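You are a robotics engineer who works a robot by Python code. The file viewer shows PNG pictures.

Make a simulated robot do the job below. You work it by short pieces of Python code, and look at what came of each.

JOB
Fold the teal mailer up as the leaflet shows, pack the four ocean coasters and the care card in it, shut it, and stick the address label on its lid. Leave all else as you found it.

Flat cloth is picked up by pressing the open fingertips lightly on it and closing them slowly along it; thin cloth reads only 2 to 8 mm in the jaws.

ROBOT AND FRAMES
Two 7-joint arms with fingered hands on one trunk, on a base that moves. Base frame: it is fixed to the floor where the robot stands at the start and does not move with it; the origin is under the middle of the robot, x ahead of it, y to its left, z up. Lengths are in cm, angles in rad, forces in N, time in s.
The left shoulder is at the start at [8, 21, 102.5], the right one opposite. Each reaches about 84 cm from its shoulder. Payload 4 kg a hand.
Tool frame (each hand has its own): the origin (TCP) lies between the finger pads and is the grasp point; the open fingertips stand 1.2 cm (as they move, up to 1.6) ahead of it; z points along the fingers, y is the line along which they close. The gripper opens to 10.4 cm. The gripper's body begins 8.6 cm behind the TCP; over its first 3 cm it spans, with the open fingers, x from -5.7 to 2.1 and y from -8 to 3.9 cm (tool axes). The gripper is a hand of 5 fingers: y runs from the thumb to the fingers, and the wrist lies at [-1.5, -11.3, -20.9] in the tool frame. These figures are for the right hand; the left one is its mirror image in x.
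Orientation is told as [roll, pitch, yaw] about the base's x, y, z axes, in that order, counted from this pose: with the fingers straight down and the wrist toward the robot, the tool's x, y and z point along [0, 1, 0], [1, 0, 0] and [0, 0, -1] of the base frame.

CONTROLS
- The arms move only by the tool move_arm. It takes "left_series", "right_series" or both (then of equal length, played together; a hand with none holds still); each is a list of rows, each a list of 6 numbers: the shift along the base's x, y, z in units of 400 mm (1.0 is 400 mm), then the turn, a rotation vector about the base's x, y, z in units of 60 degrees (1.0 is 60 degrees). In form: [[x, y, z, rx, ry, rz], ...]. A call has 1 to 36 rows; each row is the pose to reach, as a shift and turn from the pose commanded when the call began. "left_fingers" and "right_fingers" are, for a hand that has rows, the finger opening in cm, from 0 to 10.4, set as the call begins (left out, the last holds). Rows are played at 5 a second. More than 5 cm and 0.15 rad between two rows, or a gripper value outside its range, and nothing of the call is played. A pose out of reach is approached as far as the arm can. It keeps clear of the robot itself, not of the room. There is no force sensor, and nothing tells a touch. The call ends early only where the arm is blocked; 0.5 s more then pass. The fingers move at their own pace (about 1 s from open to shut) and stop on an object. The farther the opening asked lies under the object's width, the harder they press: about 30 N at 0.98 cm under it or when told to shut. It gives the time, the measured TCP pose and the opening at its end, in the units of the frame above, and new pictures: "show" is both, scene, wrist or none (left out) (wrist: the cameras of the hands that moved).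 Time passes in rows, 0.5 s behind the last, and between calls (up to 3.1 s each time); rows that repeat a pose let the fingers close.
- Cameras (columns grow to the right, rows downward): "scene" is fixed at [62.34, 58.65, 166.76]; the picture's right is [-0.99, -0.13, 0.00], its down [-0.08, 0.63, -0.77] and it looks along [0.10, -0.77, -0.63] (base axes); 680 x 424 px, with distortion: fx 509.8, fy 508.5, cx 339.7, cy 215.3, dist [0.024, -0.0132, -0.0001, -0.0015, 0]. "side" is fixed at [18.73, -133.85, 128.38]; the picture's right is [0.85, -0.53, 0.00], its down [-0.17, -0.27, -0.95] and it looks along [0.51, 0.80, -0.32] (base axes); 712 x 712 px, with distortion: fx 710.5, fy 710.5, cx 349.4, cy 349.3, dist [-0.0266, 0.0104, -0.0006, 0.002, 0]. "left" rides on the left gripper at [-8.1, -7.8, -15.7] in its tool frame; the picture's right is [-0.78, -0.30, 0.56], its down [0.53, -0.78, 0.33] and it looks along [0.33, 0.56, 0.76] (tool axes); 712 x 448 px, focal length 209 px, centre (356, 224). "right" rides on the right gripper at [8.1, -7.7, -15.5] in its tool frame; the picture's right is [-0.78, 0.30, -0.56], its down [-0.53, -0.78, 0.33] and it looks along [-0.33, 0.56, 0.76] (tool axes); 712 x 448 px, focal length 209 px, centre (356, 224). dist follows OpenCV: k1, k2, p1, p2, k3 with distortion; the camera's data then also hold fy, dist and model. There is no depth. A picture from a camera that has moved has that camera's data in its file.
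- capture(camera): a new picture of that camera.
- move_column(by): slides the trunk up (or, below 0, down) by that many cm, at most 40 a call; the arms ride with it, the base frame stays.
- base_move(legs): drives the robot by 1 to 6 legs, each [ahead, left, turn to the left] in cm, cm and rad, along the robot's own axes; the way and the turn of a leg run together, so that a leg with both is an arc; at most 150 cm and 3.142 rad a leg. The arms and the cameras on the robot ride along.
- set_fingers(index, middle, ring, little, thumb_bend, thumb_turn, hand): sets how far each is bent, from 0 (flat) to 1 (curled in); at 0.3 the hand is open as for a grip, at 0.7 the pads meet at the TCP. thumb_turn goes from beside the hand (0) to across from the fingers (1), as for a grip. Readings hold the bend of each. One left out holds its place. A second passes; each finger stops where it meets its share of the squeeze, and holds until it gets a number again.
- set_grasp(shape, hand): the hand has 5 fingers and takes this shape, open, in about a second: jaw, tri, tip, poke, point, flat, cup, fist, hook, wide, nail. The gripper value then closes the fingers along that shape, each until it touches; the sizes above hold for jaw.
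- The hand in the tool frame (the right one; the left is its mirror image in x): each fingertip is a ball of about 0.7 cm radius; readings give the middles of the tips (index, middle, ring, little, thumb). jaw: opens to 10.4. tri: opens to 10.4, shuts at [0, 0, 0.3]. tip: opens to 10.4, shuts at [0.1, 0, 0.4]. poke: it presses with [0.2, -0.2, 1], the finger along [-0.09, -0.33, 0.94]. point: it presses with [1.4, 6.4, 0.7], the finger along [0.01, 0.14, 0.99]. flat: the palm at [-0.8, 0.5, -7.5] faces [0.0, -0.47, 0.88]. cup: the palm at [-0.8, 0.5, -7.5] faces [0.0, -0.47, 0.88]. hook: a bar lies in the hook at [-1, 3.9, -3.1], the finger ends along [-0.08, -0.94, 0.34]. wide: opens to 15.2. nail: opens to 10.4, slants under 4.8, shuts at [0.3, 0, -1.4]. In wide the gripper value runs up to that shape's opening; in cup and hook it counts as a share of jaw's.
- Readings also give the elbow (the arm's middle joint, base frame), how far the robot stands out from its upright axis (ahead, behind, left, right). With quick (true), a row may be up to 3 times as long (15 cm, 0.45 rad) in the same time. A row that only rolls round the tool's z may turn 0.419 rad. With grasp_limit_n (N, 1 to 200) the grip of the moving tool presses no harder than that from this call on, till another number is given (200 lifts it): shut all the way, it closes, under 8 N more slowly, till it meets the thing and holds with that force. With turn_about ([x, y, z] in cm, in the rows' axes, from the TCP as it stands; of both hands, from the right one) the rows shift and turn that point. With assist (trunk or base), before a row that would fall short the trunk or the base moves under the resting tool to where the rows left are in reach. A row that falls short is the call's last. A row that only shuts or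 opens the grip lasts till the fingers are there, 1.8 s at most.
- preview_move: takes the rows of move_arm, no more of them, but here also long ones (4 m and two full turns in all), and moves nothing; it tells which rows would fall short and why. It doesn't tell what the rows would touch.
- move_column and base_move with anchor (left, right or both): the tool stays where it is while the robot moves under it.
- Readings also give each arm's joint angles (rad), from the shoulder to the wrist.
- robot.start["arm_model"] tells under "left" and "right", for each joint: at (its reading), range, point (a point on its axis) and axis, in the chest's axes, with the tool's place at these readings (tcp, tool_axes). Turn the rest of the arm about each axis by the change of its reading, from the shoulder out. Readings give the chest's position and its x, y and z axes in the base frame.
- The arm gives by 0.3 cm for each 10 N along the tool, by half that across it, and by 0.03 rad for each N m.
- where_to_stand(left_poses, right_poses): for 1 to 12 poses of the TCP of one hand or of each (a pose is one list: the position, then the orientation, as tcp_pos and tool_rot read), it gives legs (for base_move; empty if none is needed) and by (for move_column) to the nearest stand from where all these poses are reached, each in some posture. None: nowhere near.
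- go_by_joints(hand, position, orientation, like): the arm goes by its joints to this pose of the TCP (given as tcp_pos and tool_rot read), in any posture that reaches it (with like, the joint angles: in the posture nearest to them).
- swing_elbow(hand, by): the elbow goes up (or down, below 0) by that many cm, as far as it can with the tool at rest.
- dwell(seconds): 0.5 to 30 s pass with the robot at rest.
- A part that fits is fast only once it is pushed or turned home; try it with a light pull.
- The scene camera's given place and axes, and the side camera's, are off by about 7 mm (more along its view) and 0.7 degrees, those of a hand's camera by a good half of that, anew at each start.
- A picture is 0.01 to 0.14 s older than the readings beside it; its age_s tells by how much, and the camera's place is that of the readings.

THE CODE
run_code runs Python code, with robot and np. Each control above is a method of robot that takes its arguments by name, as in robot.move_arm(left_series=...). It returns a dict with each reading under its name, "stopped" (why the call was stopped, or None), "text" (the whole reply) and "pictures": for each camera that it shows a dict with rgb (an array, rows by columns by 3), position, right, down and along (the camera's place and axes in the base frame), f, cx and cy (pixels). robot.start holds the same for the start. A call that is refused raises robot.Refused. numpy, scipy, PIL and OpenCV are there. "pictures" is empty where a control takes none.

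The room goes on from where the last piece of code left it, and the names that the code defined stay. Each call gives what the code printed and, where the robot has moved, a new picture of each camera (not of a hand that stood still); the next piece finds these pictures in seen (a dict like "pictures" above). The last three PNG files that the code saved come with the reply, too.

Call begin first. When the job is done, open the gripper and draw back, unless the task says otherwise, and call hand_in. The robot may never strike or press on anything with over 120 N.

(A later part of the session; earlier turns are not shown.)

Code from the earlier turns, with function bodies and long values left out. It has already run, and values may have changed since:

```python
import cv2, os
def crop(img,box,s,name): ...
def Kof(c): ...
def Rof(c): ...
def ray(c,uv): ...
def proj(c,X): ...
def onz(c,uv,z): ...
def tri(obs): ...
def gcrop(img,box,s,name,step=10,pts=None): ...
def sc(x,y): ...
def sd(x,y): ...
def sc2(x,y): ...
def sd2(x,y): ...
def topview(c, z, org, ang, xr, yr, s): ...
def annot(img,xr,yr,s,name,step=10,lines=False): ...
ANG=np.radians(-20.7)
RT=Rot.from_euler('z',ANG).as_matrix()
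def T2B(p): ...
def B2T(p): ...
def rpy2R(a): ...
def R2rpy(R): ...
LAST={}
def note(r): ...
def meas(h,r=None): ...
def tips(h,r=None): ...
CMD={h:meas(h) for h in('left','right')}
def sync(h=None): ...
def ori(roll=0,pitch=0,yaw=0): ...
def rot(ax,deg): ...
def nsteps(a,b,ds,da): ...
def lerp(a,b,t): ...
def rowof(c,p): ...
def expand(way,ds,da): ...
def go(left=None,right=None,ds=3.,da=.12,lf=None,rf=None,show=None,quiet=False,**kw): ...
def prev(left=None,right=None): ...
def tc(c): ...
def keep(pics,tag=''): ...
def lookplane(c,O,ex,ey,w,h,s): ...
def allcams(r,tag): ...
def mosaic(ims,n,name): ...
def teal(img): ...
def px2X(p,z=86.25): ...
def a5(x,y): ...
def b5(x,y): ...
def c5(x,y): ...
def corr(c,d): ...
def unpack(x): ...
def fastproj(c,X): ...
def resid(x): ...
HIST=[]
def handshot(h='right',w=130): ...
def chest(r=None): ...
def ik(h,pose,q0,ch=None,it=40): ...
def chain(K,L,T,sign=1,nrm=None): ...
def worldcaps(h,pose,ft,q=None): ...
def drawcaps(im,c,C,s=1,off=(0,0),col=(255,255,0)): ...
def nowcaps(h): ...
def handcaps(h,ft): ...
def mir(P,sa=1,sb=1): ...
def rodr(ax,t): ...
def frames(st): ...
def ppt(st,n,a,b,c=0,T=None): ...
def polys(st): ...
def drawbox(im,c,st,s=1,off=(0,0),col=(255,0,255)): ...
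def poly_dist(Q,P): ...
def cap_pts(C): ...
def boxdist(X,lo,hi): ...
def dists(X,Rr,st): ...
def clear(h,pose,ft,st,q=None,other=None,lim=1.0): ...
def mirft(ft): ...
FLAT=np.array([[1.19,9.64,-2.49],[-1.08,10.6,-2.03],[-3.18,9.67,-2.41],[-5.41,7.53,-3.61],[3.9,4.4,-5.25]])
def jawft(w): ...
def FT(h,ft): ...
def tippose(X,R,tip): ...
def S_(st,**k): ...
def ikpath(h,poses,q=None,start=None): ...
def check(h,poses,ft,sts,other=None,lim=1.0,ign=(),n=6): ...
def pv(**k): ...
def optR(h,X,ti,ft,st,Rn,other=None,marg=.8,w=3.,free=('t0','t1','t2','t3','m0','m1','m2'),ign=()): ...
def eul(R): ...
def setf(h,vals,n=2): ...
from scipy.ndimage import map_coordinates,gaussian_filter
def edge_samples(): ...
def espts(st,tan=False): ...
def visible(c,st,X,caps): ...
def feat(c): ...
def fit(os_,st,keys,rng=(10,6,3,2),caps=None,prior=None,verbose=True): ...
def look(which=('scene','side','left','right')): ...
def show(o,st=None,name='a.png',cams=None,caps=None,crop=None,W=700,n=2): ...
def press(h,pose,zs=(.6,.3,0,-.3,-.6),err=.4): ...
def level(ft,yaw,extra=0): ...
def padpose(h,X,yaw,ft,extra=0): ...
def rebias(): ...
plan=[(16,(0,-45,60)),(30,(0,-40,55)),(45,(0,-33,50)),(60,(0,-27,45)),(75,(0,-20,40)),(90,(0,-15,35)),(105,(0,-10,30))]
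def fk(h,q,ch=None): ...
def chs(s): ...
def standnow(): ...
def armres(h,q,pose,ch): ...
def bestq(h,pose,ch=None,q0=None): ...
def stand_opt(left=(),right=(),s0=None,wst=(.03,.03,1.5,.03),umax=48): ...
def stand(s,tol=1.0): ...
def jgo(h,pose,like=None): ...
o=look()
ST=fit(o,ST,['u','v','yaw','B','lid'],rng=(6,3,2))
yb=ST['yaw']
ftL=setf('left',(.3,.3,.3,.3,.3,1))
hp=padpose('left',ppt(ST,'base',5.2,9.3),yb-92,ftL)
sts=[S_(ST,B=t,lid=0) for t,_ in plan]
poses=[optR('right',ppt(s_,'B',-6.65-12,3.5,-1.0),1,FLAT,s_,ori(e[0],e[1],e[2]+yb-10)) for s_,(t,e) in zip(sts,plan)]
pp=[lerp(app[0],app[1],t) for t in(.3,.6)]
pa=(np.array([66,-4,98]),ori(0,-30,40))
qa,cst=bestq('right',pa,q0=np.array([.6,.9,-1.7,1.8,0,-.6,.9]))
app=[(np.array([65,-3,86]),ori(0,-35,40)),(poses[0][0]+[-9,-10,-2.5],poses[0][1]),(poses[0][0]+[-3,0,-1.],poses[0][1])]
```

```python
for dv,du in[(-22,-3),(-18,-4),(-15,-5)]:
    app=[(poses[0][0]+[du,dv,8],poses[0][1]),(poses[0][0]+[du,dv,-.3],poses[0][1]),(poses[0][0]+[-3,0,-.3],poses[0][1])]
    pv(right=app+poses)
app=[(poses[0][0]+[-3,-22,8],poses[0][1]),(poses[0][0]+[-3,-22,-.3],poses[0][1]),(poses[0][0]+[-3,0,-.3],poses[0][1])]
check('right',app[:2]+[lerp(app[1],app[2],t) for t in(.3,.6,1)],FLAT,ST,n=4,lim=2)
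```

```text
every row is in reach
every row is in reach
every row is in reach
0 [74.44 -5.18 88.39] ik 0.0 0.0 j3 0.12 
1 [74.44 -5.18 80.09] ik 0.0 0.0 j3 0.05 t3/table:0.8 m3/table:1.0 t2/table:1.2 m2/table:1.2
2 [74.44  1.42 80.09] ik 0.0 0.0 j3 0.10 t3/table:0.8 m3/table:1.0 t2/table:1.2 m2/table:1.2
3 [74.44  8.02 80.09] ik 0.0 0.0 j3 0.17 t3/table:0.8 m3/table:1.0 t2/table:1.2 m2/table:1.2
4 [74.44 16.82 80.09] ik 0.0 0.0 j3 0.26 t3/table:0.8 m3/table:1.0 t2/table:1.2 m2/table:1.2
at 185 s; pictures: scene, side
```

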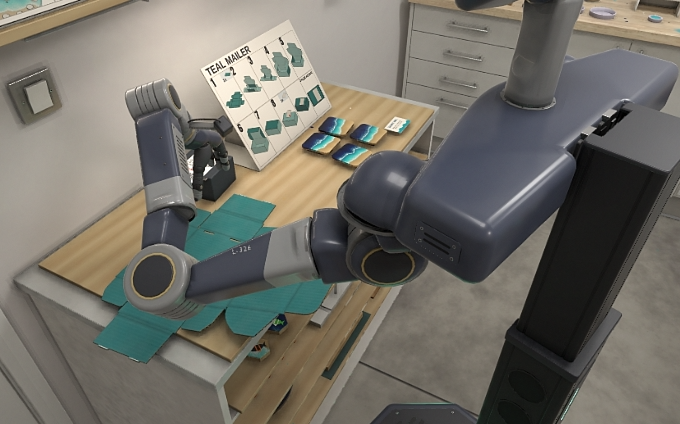

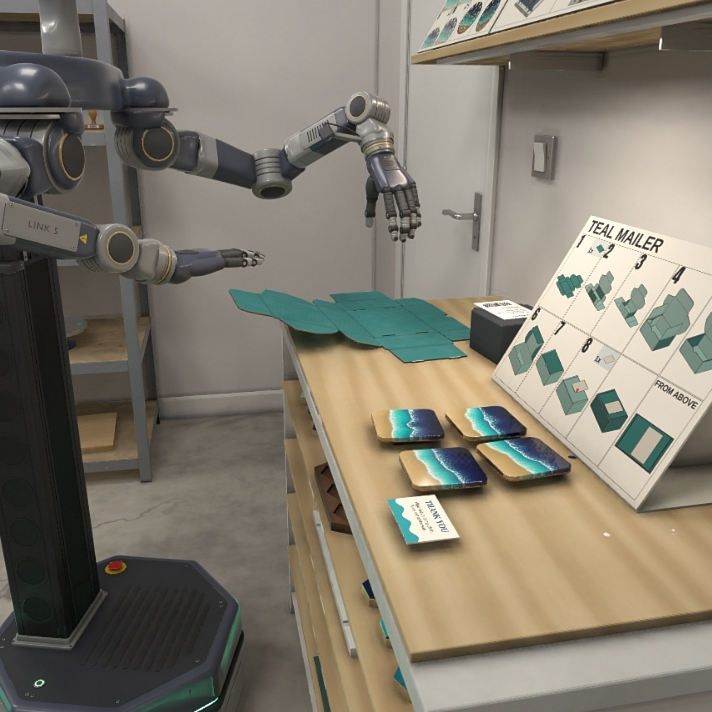

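```python
go(left=[(hp[0]+[0,0,10],hp[1]),(hp[0]+[0,0,1.5],hp[1])],right=app[:2])
press('left',hp,zs=(.3,0,-.3,-.6,-.8),err=.65)
go(right=app[2],ds=2)
go(right=poses[:5],ds=1.5,da=.06)
o=look();S1=fit(o,S_(ST,B=70,lid=5),['u','v','yaw','B','lid','tuck'],rng=(15,8,4,2));show(o,S1)
```

```text
left tcp [105.44  29.5   88.69] err [ 0.03  0.08 -0.06] rot err 0.2 w 10.29 q [0.841, 1.119, -1.038, 0.756, 1.552, -1.478, -1.47]
right tcp [74.48 -5.38 80.11] err [ 0.04 -0.2   0.02] rot err 0.1 w 5.07 q [1.108, 1.122, -2.494, 1.545, 0.52, 0.585, 0.288]
0.3 [ 0.12  0.11 -0.1 ] [87.27 87.26 87.56 89.52 87.24] 10.29
0 [0.04 0.08 0.27] [87.37 87.31 87.67 89.63 87.21] 10.35
-0.3 [0.02 0.04 0.56] [87.33 87.28 87.63 89.59 87.19] 10.07
-0.6 [0.25 0.17 0.78] [87.33 87.34 87.65 89.61 87.04] 10.48
right tcp [74.43 16.81 80.05] err [-0.01 -0.02 -0.04] rot err 0.2 w 5.1 q [1.077, 0.452, -2.3, 1.59, 0.401, 0.012, -0.047]
right tcp [82.1  18.68 92.  ] err [0.05 0.1  0.12] rot err 0.1 w 5.14 q [1.405, -0.36, -2.136, 1.799, -0.12, -0.997, -0.208]
u=102.2(0.0) v=18.3(0.0) yaw=5.9(0.1) B=54.2(0.4) lid=24.9(0.6) tuck=21.9(1.7) | med 0.47 n 347
at 197 s; pictures: scene, right, left, side, a.png
```

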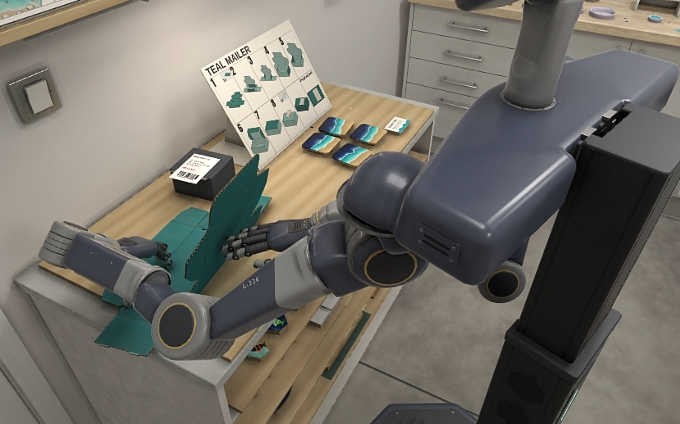

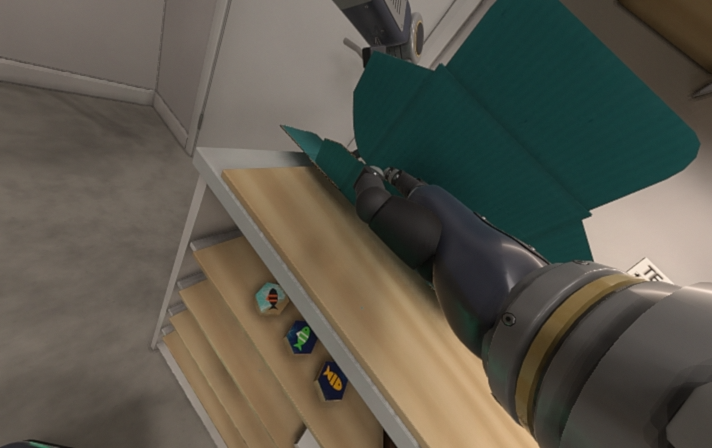

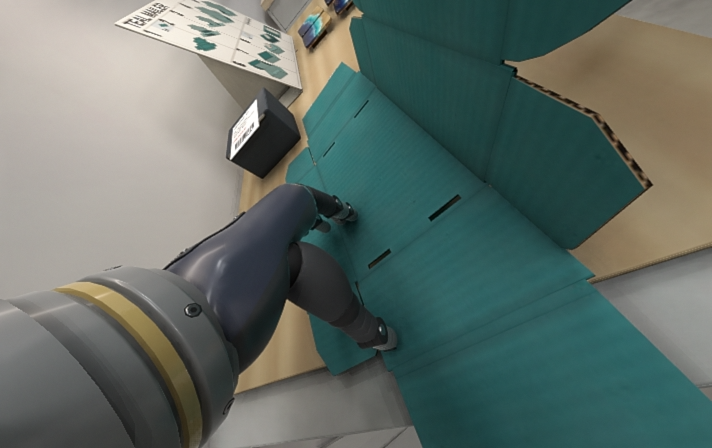

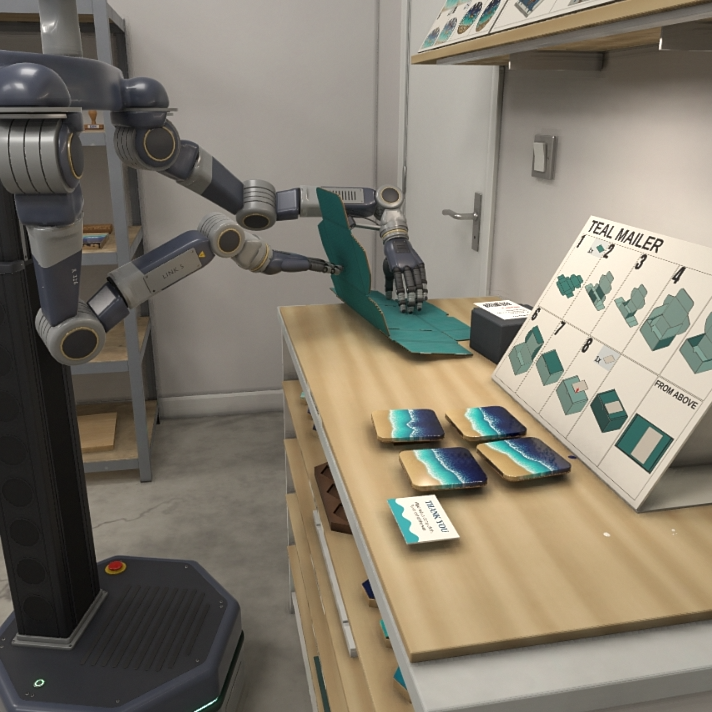

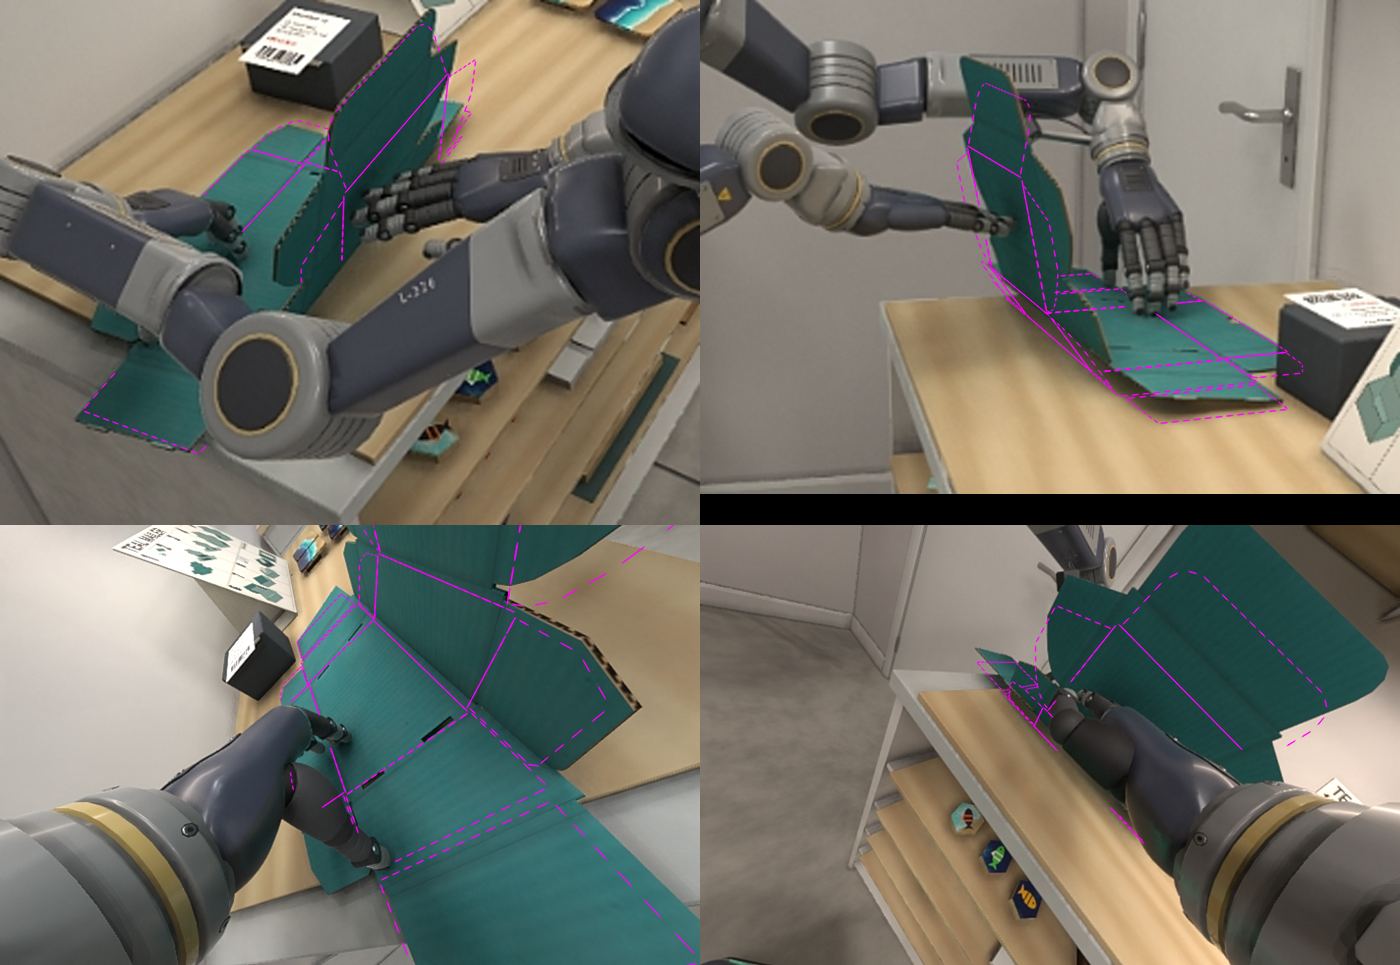

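```python
S1=fit(o,S_(ST,B=62,lid=6,rb=12,dz=1.3,F=12,u=ST['u']+.3),['u','v','yaw','B','lid','tuck','rb','ra','dz','F','Sp','Sm'],rng=(15,8,4,2));show(o,S1)
print(meas('left')[0]-CMD['left'][0],tips('left'))
```

```text
u=101.9(0.0) v=19.5(0.0) yaw=6.4(0.1) B=62.5(0.4) lid=5.8(0.4) tuck=-2.7(0.7) rb=8.0(0.2) ra=-0.0(0.1) dz=1.0(0.0) F=9.3(0.7) Sp=0.9(0.2) Sm=0.7(0.2) | med 0.15 n 709
[ 0.46 -0.04  0.95] [[105.61  23.83  87.48]
 [107.01  23.46  87.5 ]
 [109.08  23.59  87.88]
 [110.46  24.11  89.84]
 [105.56  35.9   87.25]]
at 197 s; pictures: a.png
```

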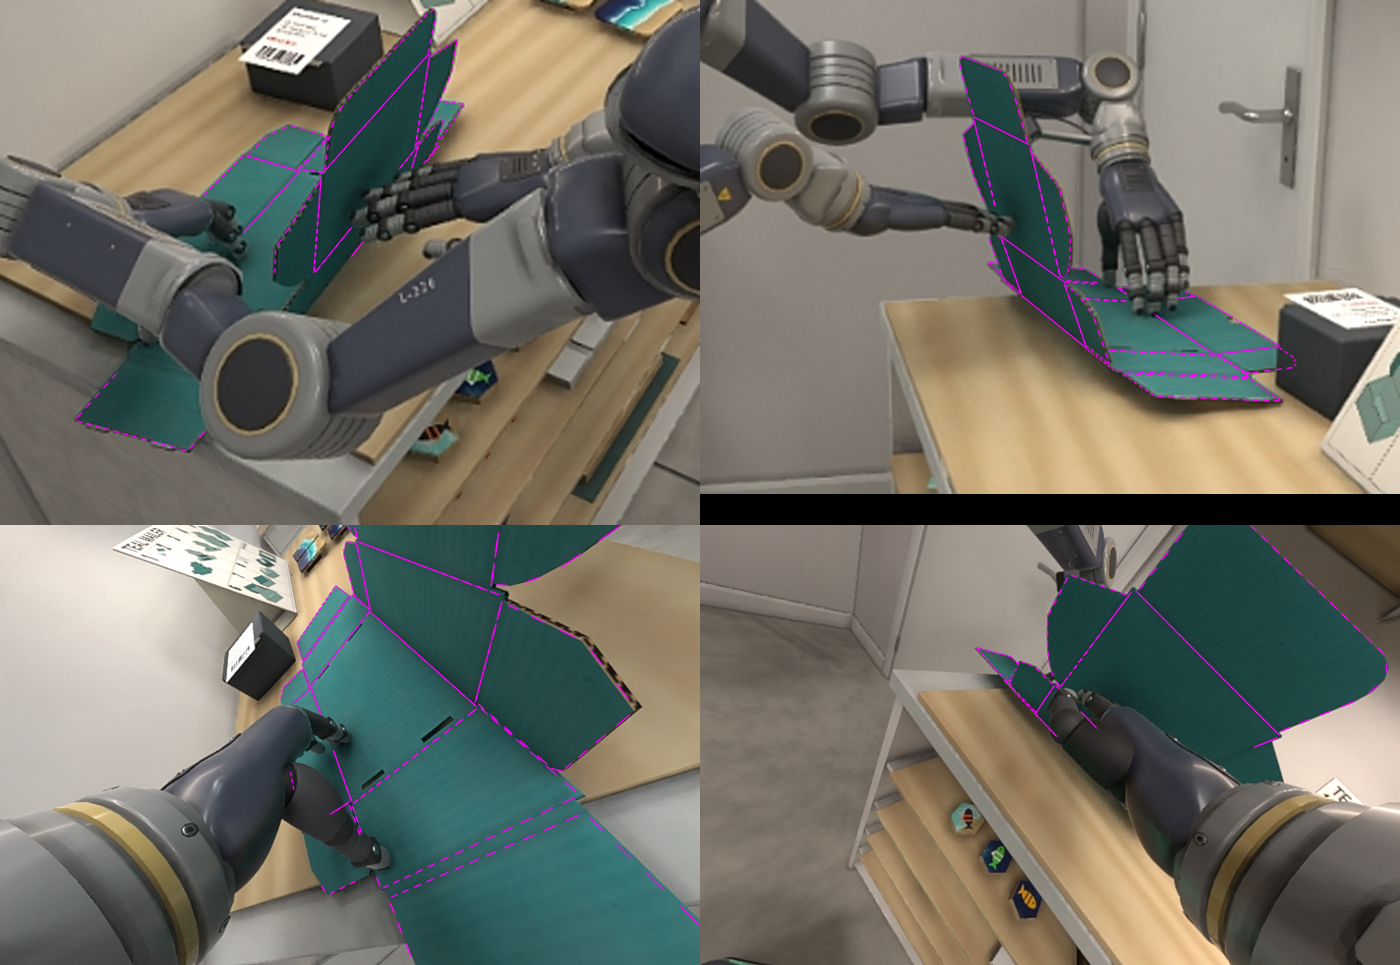

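```python
ST=S_(ST,u=101.8,v=19.5,yaw=6.3);yb=ST['yaw']
def arcposes(h,ft,ti,panel,a,b,c,states,oris,**k):
    return [optR(h,ppt(s_,panel,a,b,c),ti,ft,s_,R,**k) for s_,R in zip(states,oris)]
sts=[S_(ST,B=t,lid=6) for t in(80,90,97,104,111)]
poses=arcposes('right',FLAT,1,'lid',-6.65-11,3.5,-1.0,sts,[ori(0,p_,27) for p_ in(-17,-12,-8,-4,0)])
for s_ in sts: print(s_['B'],[x for x in clear('left',meas('left'),LAST['left_fingertips'],s_,LAST['left_joint angles'],lim=1.5) if x[2] in('lid','dp','tuck','eBp','B')])
pv(right=poses)
go(right=poses[:2],ds=1.,da=.05)
KEYS=['u','v','yaw','B','lid','rb','dz','F']
o=look();S1=fit(o,S_(ST,B=88,lid=6,rb=3,dz=.3,F=3),KEYS,rng=(15,8,4,2));show(o,S1)
```

```text
80 []
90 []
97 [(0.88, 'cam', 'dp')]
104 [(1.07, 'cam', 'dp')]
111 []
every row is in reach
right tcp [84.88 18.79 92.92] err [-0.    0.16 -0.12] rot err 0.2 w 5.08 q [1.525, -0.646, -2.124, 1.669, -0.326, -1.159, -0.323]
u=102.6(0.0) v=19.3(0.0) yaw=8.8(0.1) B=89.5(0.3) lid=3.4(0.3) rb=-0.3(0.2) dz=0.2(0.0) F=-0.3(0.7) | med 0.26 n 753
at 199 s; pictures: scene, right, left, side, a.png
```

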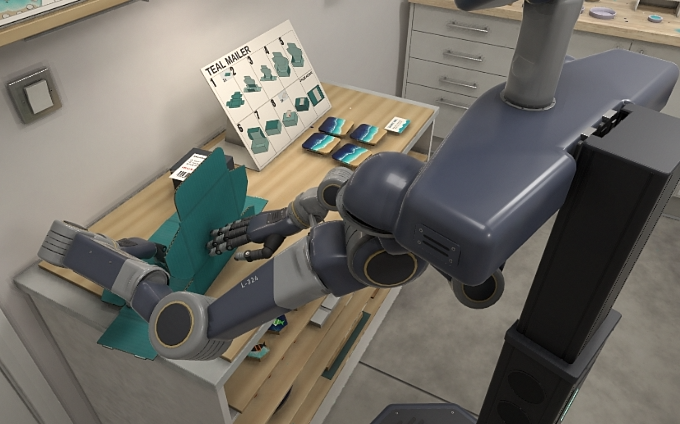

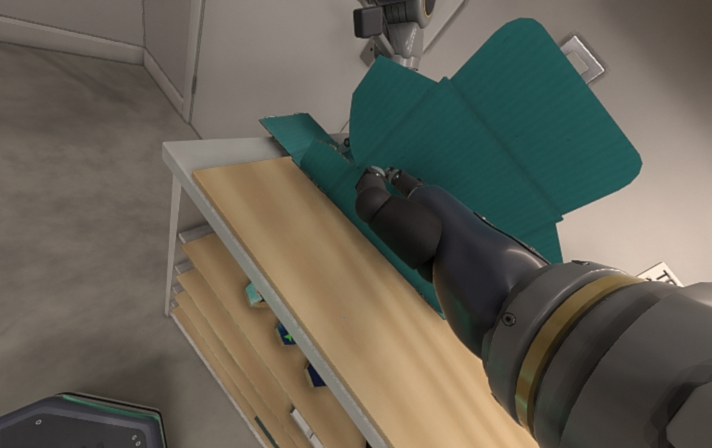

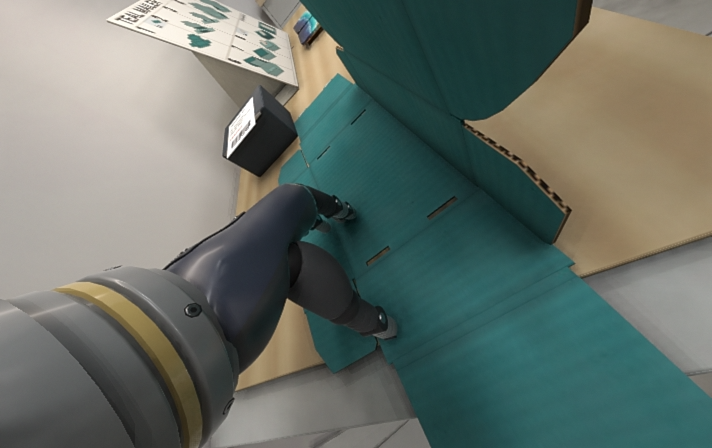

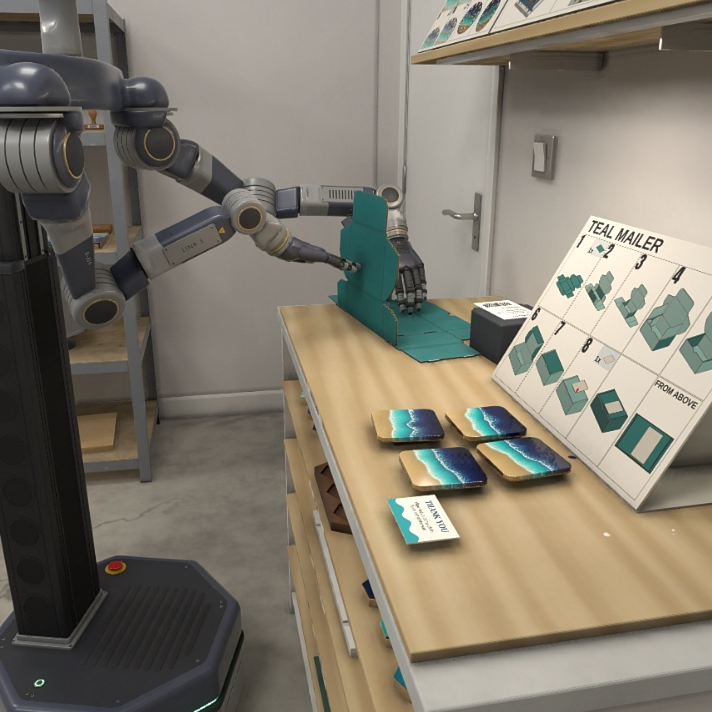

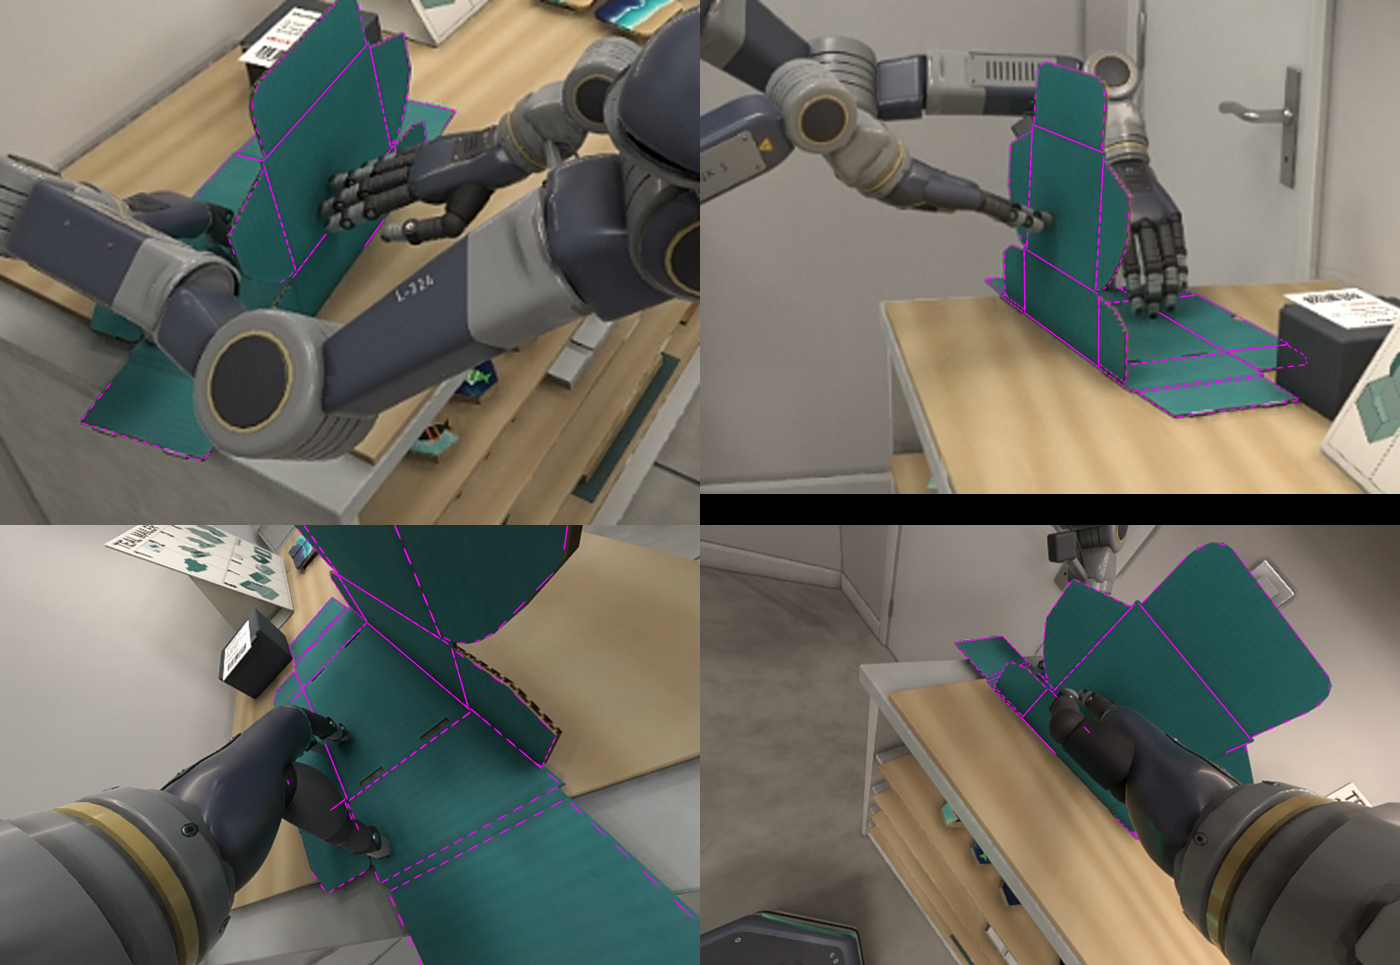

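```python
ST=S_(S1,rb=0,dz=0,F=0);yb=ST['yaw']
sts=[S_(ST,B=t,lid=4) for t in(92,98,105,112)]
poses=arcposes('right',FLAT,1,'lid',-6.65-11,4.5,-1.0,sts,[ori(0,p_,27) for p_ in(-11,-8,-4,0)])
for s_ in sts: print(s_['B'],[x for x in clear('left',meas('left'),LAST['left_fingertips'],s_,LAST['left_joint angles'],lim=1.5) if x[2] in('lid','dp','tuck','eBp','B')])
go(right=poses,ds=1.,da=.05)
o=look();S1=fit(o,S_(ST,B=110,lid=4),KEYS,rng=(15,8,4,2))
go(right=[poses[1],(poses[0][0]+[-8,0,0],poses[0][1])],ds=1.5)
o=look();ST=fit(o,S_(S1,B=88,lid=0),KEYS,rng=(15,8,4,2));show(o,ST)
```

```text
92 []
98 [(1.45, 'cam', 'dp')]
105 []
112 []
right tcp [88.96 19.47 94.79] err [0.16 0.1  0.15] rot err 0.4 w 5.05 q [1.731, -0.963, -2.159, 1.377, -0.562, -1.307, -0.396]
u=102.5(0.0) v=19.2(0.0) yaw=8.8(0.1) B=104.7(0.3) lid=16.1(0.2) rb=0.1(0.2) dz=0.2(0.0) F=0.4(0.8) | med 0.46 n 629
right tcp [77.57 19.09 93.2 ] err [ 0.01  0.03 -0.01] rot err 0.3 w 5.07 q [1.192, -0.557, -1.974, 1.874, -0.415, -1.213, -0.195]
u=102.6(0.0) v=19.2(0.0) yaw=9.0(0.1) B=103.6(0.3) lid=-28.2(0.5) rb=-0.6(0.2) dz=0.1(0.0) F=-0.4(0.6) | med 0.34 n 618
at 203 s; pictures: scene, right, side, a.png
```

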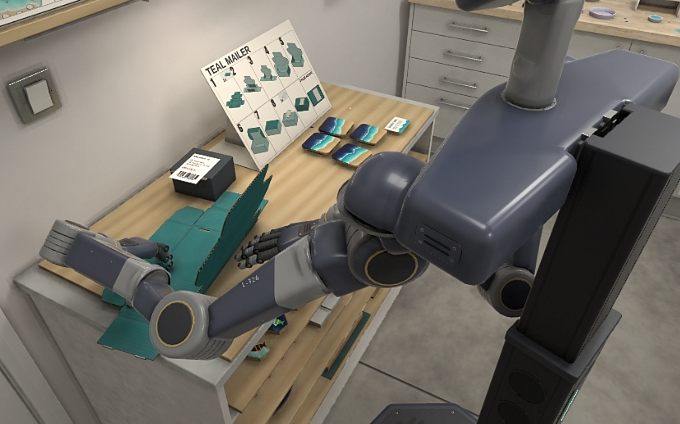

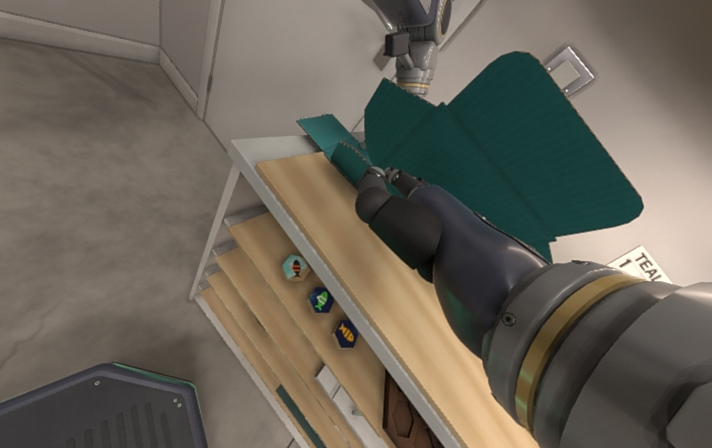

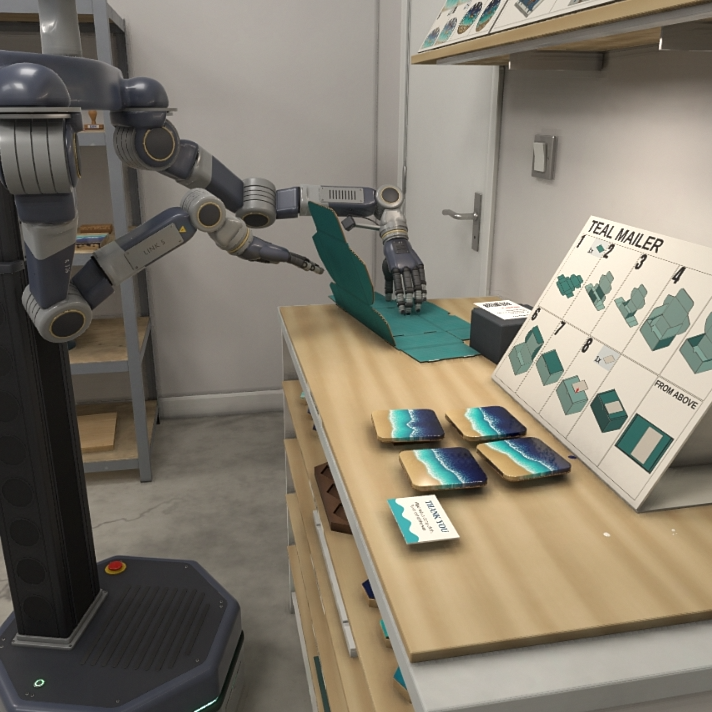

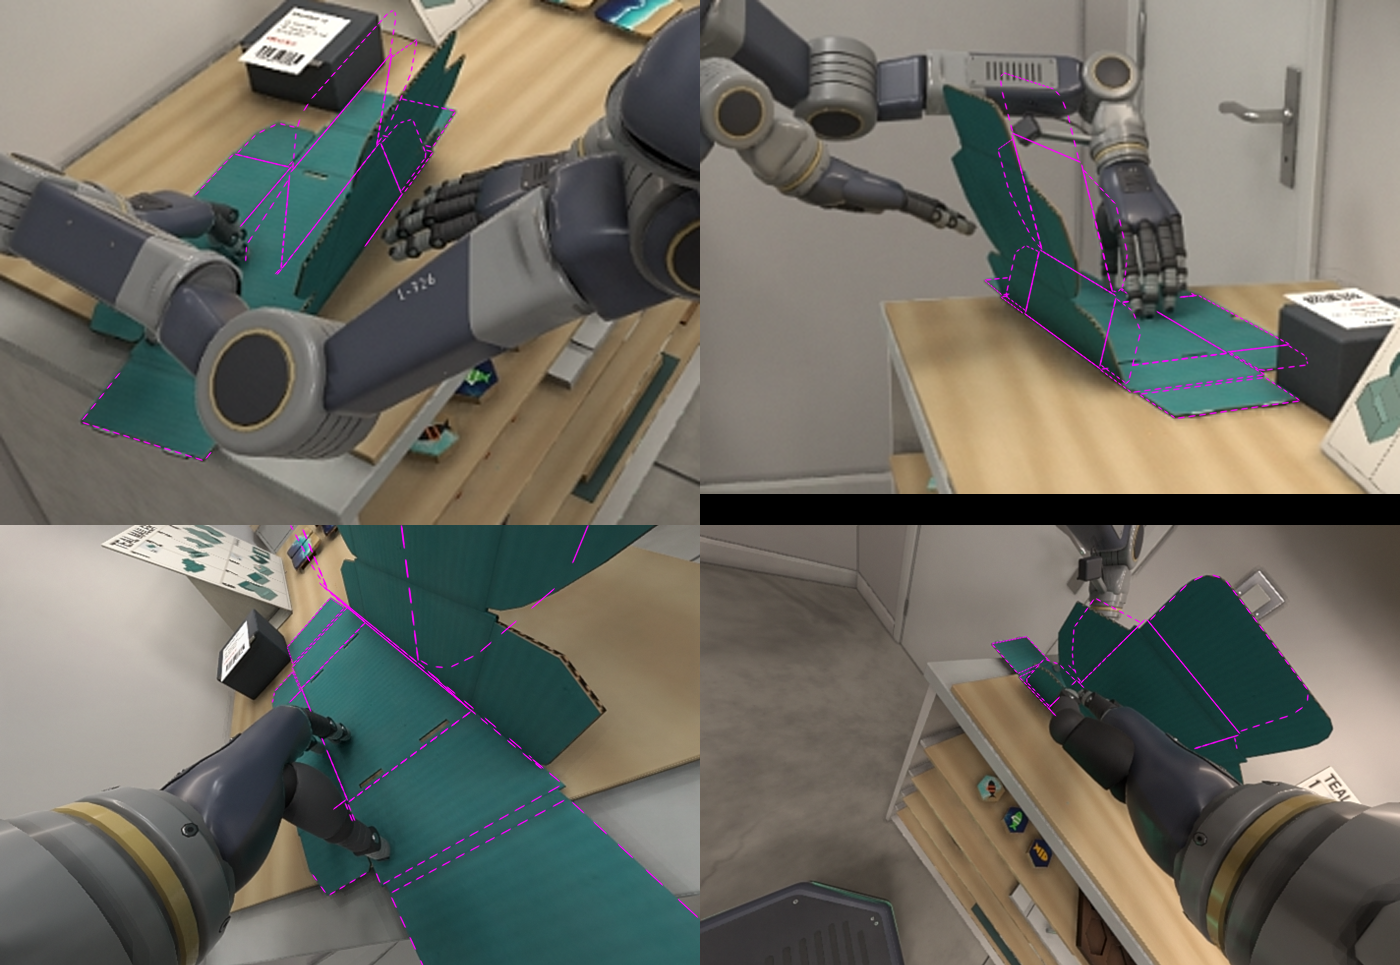

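```python
def masks(c):
    if 'tm' not in c:
        f=gaussian_filter(c['rgb'].astype('f4'),(.7,.7,0))+4
        t=((f[...,1]-f[...,0])/(f[...,1]+f[...,0])>.11)&(f[...,1]>f[...,2]*.85)
        occ=np.zeros(t.shape,'u1');Y,Ry,N=cap_pts(c['caps']);z=(Y-c['position'])@c['along'];k=z>3
        for u,r_ in zip(fastproj(c,Y[k]),Ry[k]*c['f']/z[k]):
            if abs(u).max()<3000: cv2.circle(occ,(int(u[0]),int(u[1])),int(r_*1.15+1),1,-1)
        c['tm']=np.where(t,1.,np.where(occ>0,0,-1.)).astype('f4')
    return c['tm']
def sil(c,st):
    m=np.zeros(c['rgb'].shape[:2],'u1')
    for n,Pw in polys(st).items():
        z=(Pw-c['position'])@c['along']
        if z.max()<1: continue
        if z.min()<1:
            Q=[]
            for i in range(len(Pw)):
                j=(i+1)%len(Pw)
                if z[i]>=1:Q.append(Pw[i])
                if (z[i]>=1)!=(z[j]>=1):Q.append(Pw[i]+(Pw[j]-Pw[i])*(1-z[i])/(z[j]-z[i]))
            Pw=np.array(Q)
        cv2.fillPoly(m,[np.clip(fastproj(c,Pw),-2e4,2e4).round().astype('i4')],1)
    return m
def score(os_,st):
    if isinstance(os_,dict): os_=[os_]
    return sum(float((masks(c)*sil(c,st)).sum())*(1 if c['name'] in('scene','side') else .12) for o in os_ for c in o.values())
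def scan(o,st,**rg):
    st=dict(st)
    for rep in range(2 if len(rg)>1 else 1):
        for k,(a,b) in rg.items():
            vs=np.linspace(a,b,25);sc_=[score(o,S_(st,**{k:v})) for v in vs];st[k]=float(vs[int(np.argmax(sc_))])
    print('scan',{k:round(st[k],1) for k in rg});return st
oh=HIST[-2]
S1=fit(oh,scan(oh,S_(S1,lid=4),B=(90,125),lid=(-10,30)),['u','v','yaw','B','lid','tuck','dp']);show(oh,S1,'b.png')
ST=fit(o,scan(o,S_(ST,lid=0,rb=0,dz=0,F=0),B=(55,100)),['u','v','yaw','B','lid','tuck']);show(o,ST)
```

```text
scan {'B': 113.3, 'lid': 3.3}
u=102.5(0.0) v=19.2(0.0) yaw=8.7(0.1) B=112.5(0.3) lid=4.9(0.4) tuck=1.5(0.5) dp=0.1(0.3) | med 0.50 n 637
scan {'B': 68.1}
u=102.6(0.0) v=19.2(0.0) yaw=8.8(0.1) B=65.6(0.4) lid=5.5(0.6) tuck=-2.5(0.7) | med 0.34 n 765
at 203 s; pictures: b.png, a.png
```

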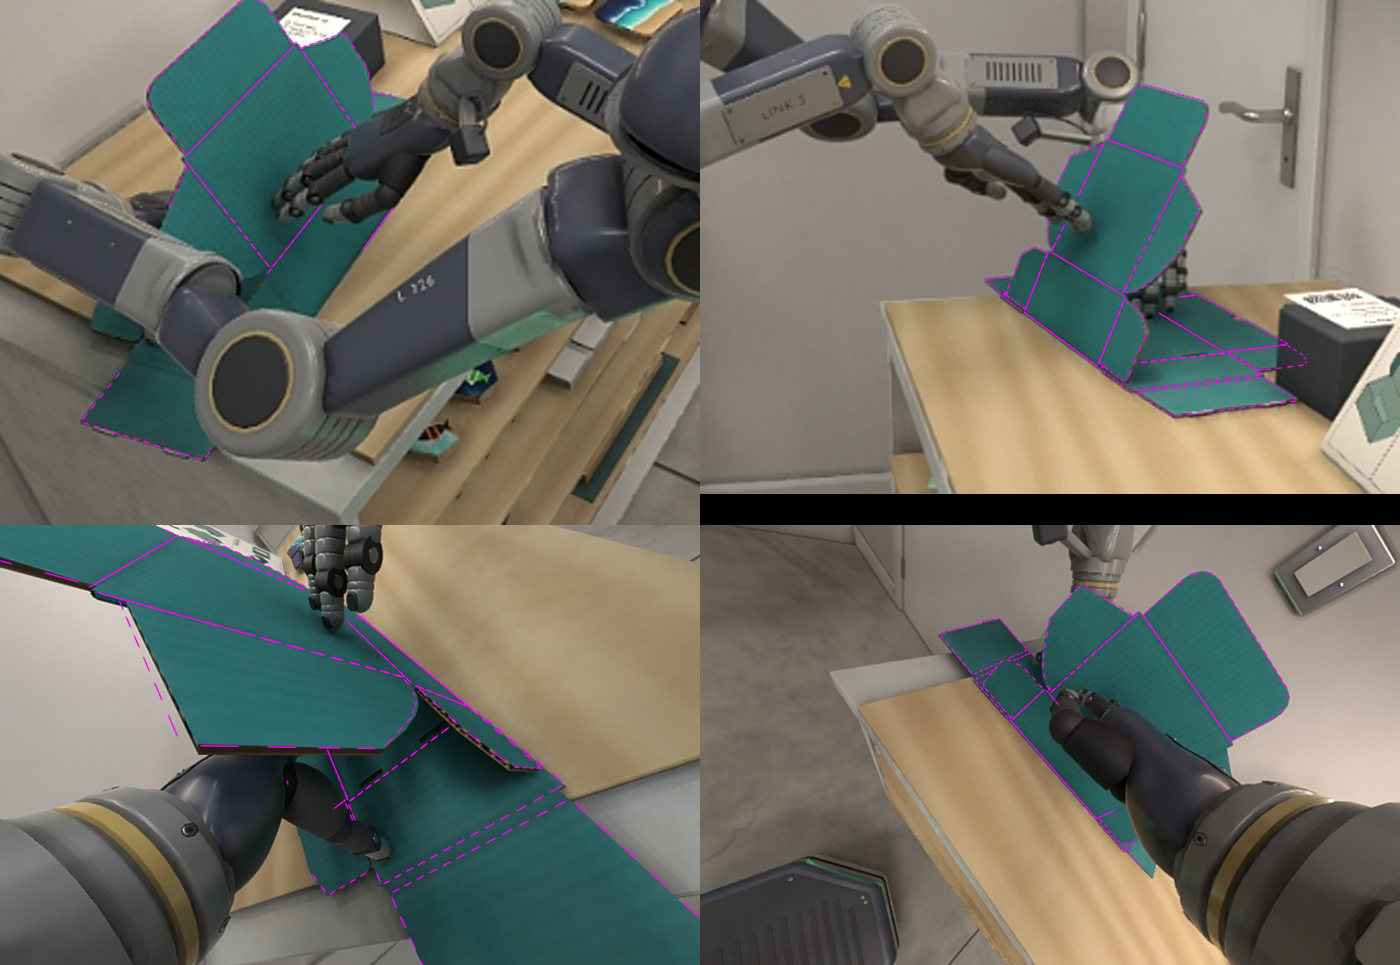

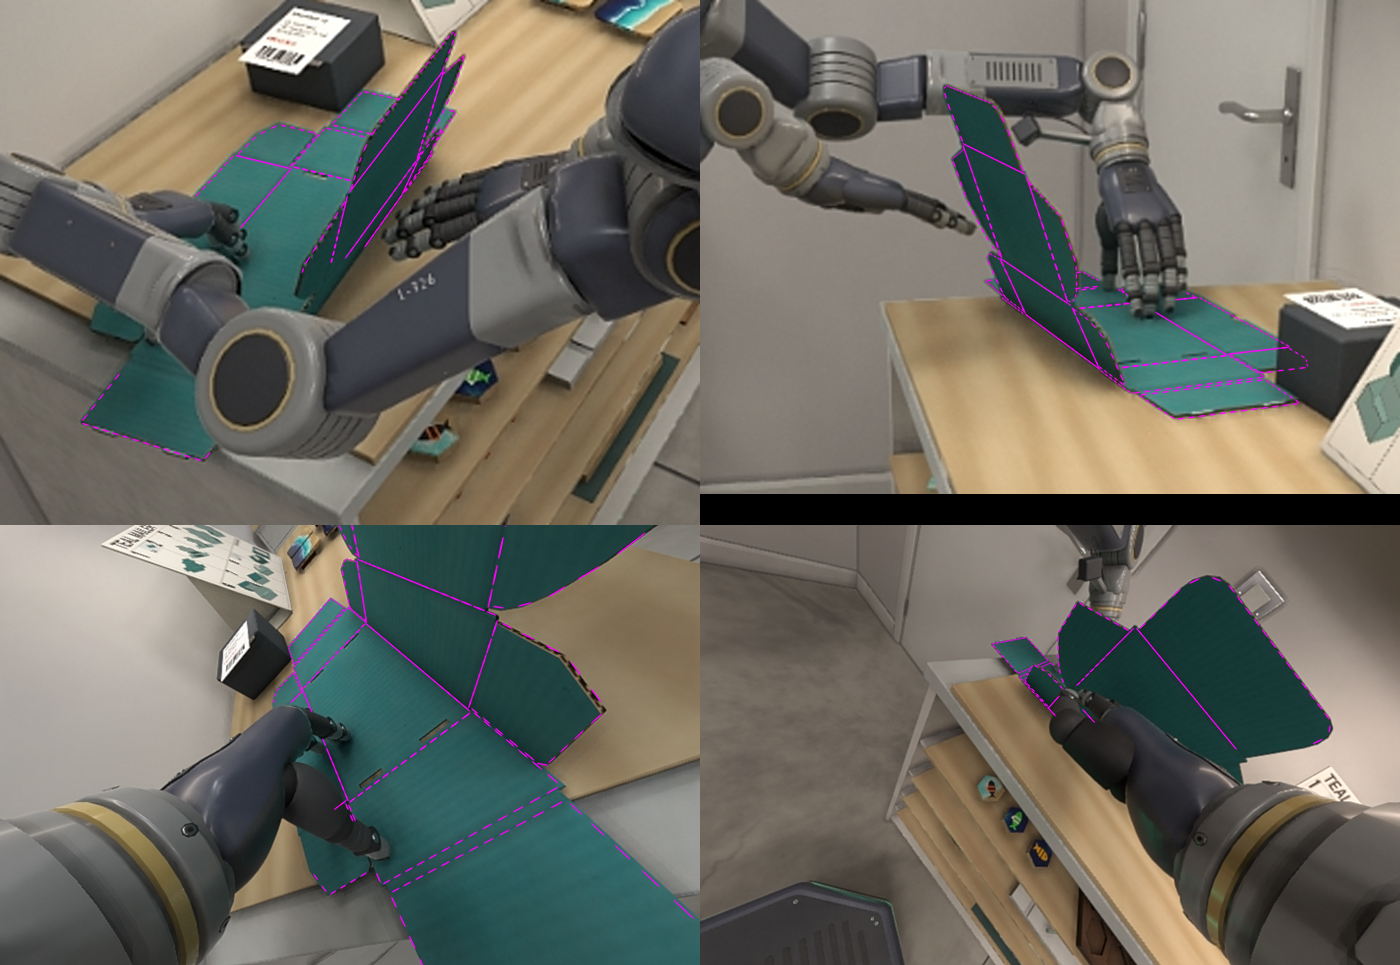

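```python
back=(poses[0][0]+[-8,0,0],poses[0][1])
go(right=poses,ds=1.5,da=.05)
note(robot.dwell(seconds=25))
go(right=[poses[1],back],ds=1.5)
o=look();S1=fit(o,scan(o,S_(ST,lid=3),B=(55,100)),['u','v','yaw','B','lid','tuck'])
note(robot.dwell(seconds=15))
o=look();ST=fit(o,S1,['u','v','yaw','B','lid','tuck'])
```

```text
right tcp [88.74 19.36 94.7 ] err [-0.06 -0.02  0.06] rot err 0.2 w 5.12 q [1.723, -0.97, -2.138, 1.379, -0.574, -1.306, -0.405]
right tcp [77.53 19.19 93.25] err [-0.03  0.14  0.04] rot err 0.4 w 5.02 q [1.185, -0.559, -1.967, 1.876, -0.417, -1.208, -0.197]
scan {'B': 86.9}
u=102.6(0.0) v=19.2(0.0) yaw=8.8(0.1) B=87.8(0.2) lid=0.9(0.5) tuck=1.6(1.0) | med 0.33 n 743
u=102.6(0.0) v=19.2(0.0) yaw=8.9(0.1) B=87.7(0.3) lid=1.0(0.5) tuck=1.3(1.0) | med 0.32 n 740
at 248 s; pictures: scene, side
```

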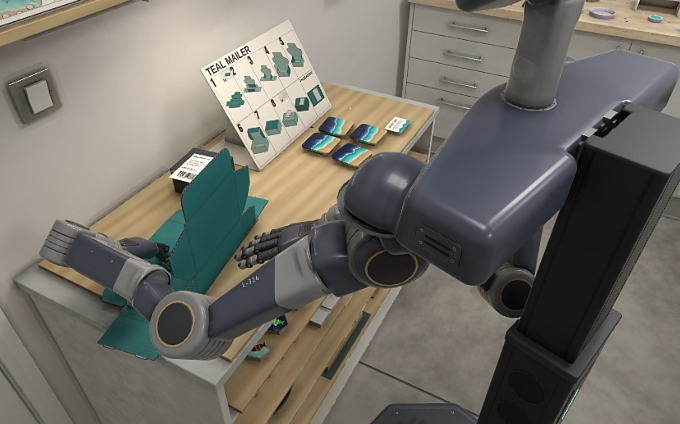

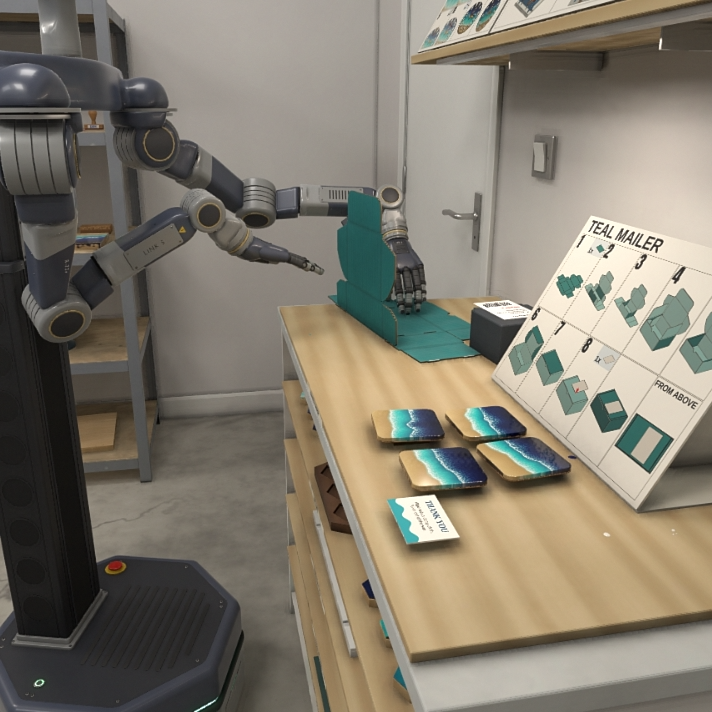

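```python
ST=S_(ST,tuck=0)
go(left=[(CMD['left'][0]+[0,0,3],None),(CMD['left'][0]+[2,12,8],None)],right=(CMD['right'][0]+[-5,-15,0],None),quiet=True)
go(left=[(np.array([98,50,112]),ori(0,0,-45)),(np.array([84,48,116]),ori(0,0,0))])
jgo('right',(np.array([72,-28,112]),ori(0,0,0)),[1.2,1.3,-.9,1.7,1.3,-1.6,0.])
g1=(ppt(ST,'tuck',-30.4,0),ori(0,0,ST['yaw']));print(g1[0])
g2=(np.array([88,21,g1[0][2]+9]),ori(0,0,-90));g2b=(g2[0]-[0,0,9],g2[1])
g3=(g2b[0],ori(0,0,90));g4=(np.array([96.7,12,g1[0][2]+9]),ori(0,0,0))
sg_,qs=stand_opt([g1,(g1[0]+[0,0,9],g1[1]),g2,g2b],[g3,g4,(g4[0]-[0,0,9],g4[1])],s0=[40,18,0,135])
```

```text
left tcp [ 83.94  48.06 116.05] err [-0.06  0.06  0.05] rot err 0.4 w 9.34 q [1.852, 1.396, -0.784, 1.969, 1.484, -1.742, 0.29]
right None [-0.01 -0.15  0.02] [1.381, 1.393, -0.972, 2.007, 1.477, -1.56, 0.246]
[ 95.43  18.07 109.89]
stand 38.1 17.2 -0.7 140.6 cost 0.5
  left [ 0.21  1.15 -1.41  1.36  0.51 -1.44  1.3 ] 0.1
  left [ 0.2   1.34 -1.33  1.42  0.68 -1.59  1.26] 0.1
  left [ 0.52  1.26 -1.21  1.38  1.64 -1.39 -0.78] 0.0
  left [ 0.53  1.09 -1.3   1.33  1.54 -1.27 -0.91] 0.0
  right [ 0.28  1.12 -1.28  1.22  1.5  -1.19 -0.81] 0.1
  right [ 0.33  1.3  -1.29  1.45  0.72 -1.46  1.  ] 0.1
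  right [ 0.35  1.12 -1.39  1.4   0.55 -1.3   1.02] 0.1
at 259 s; pictures: scene, right, left, side
```

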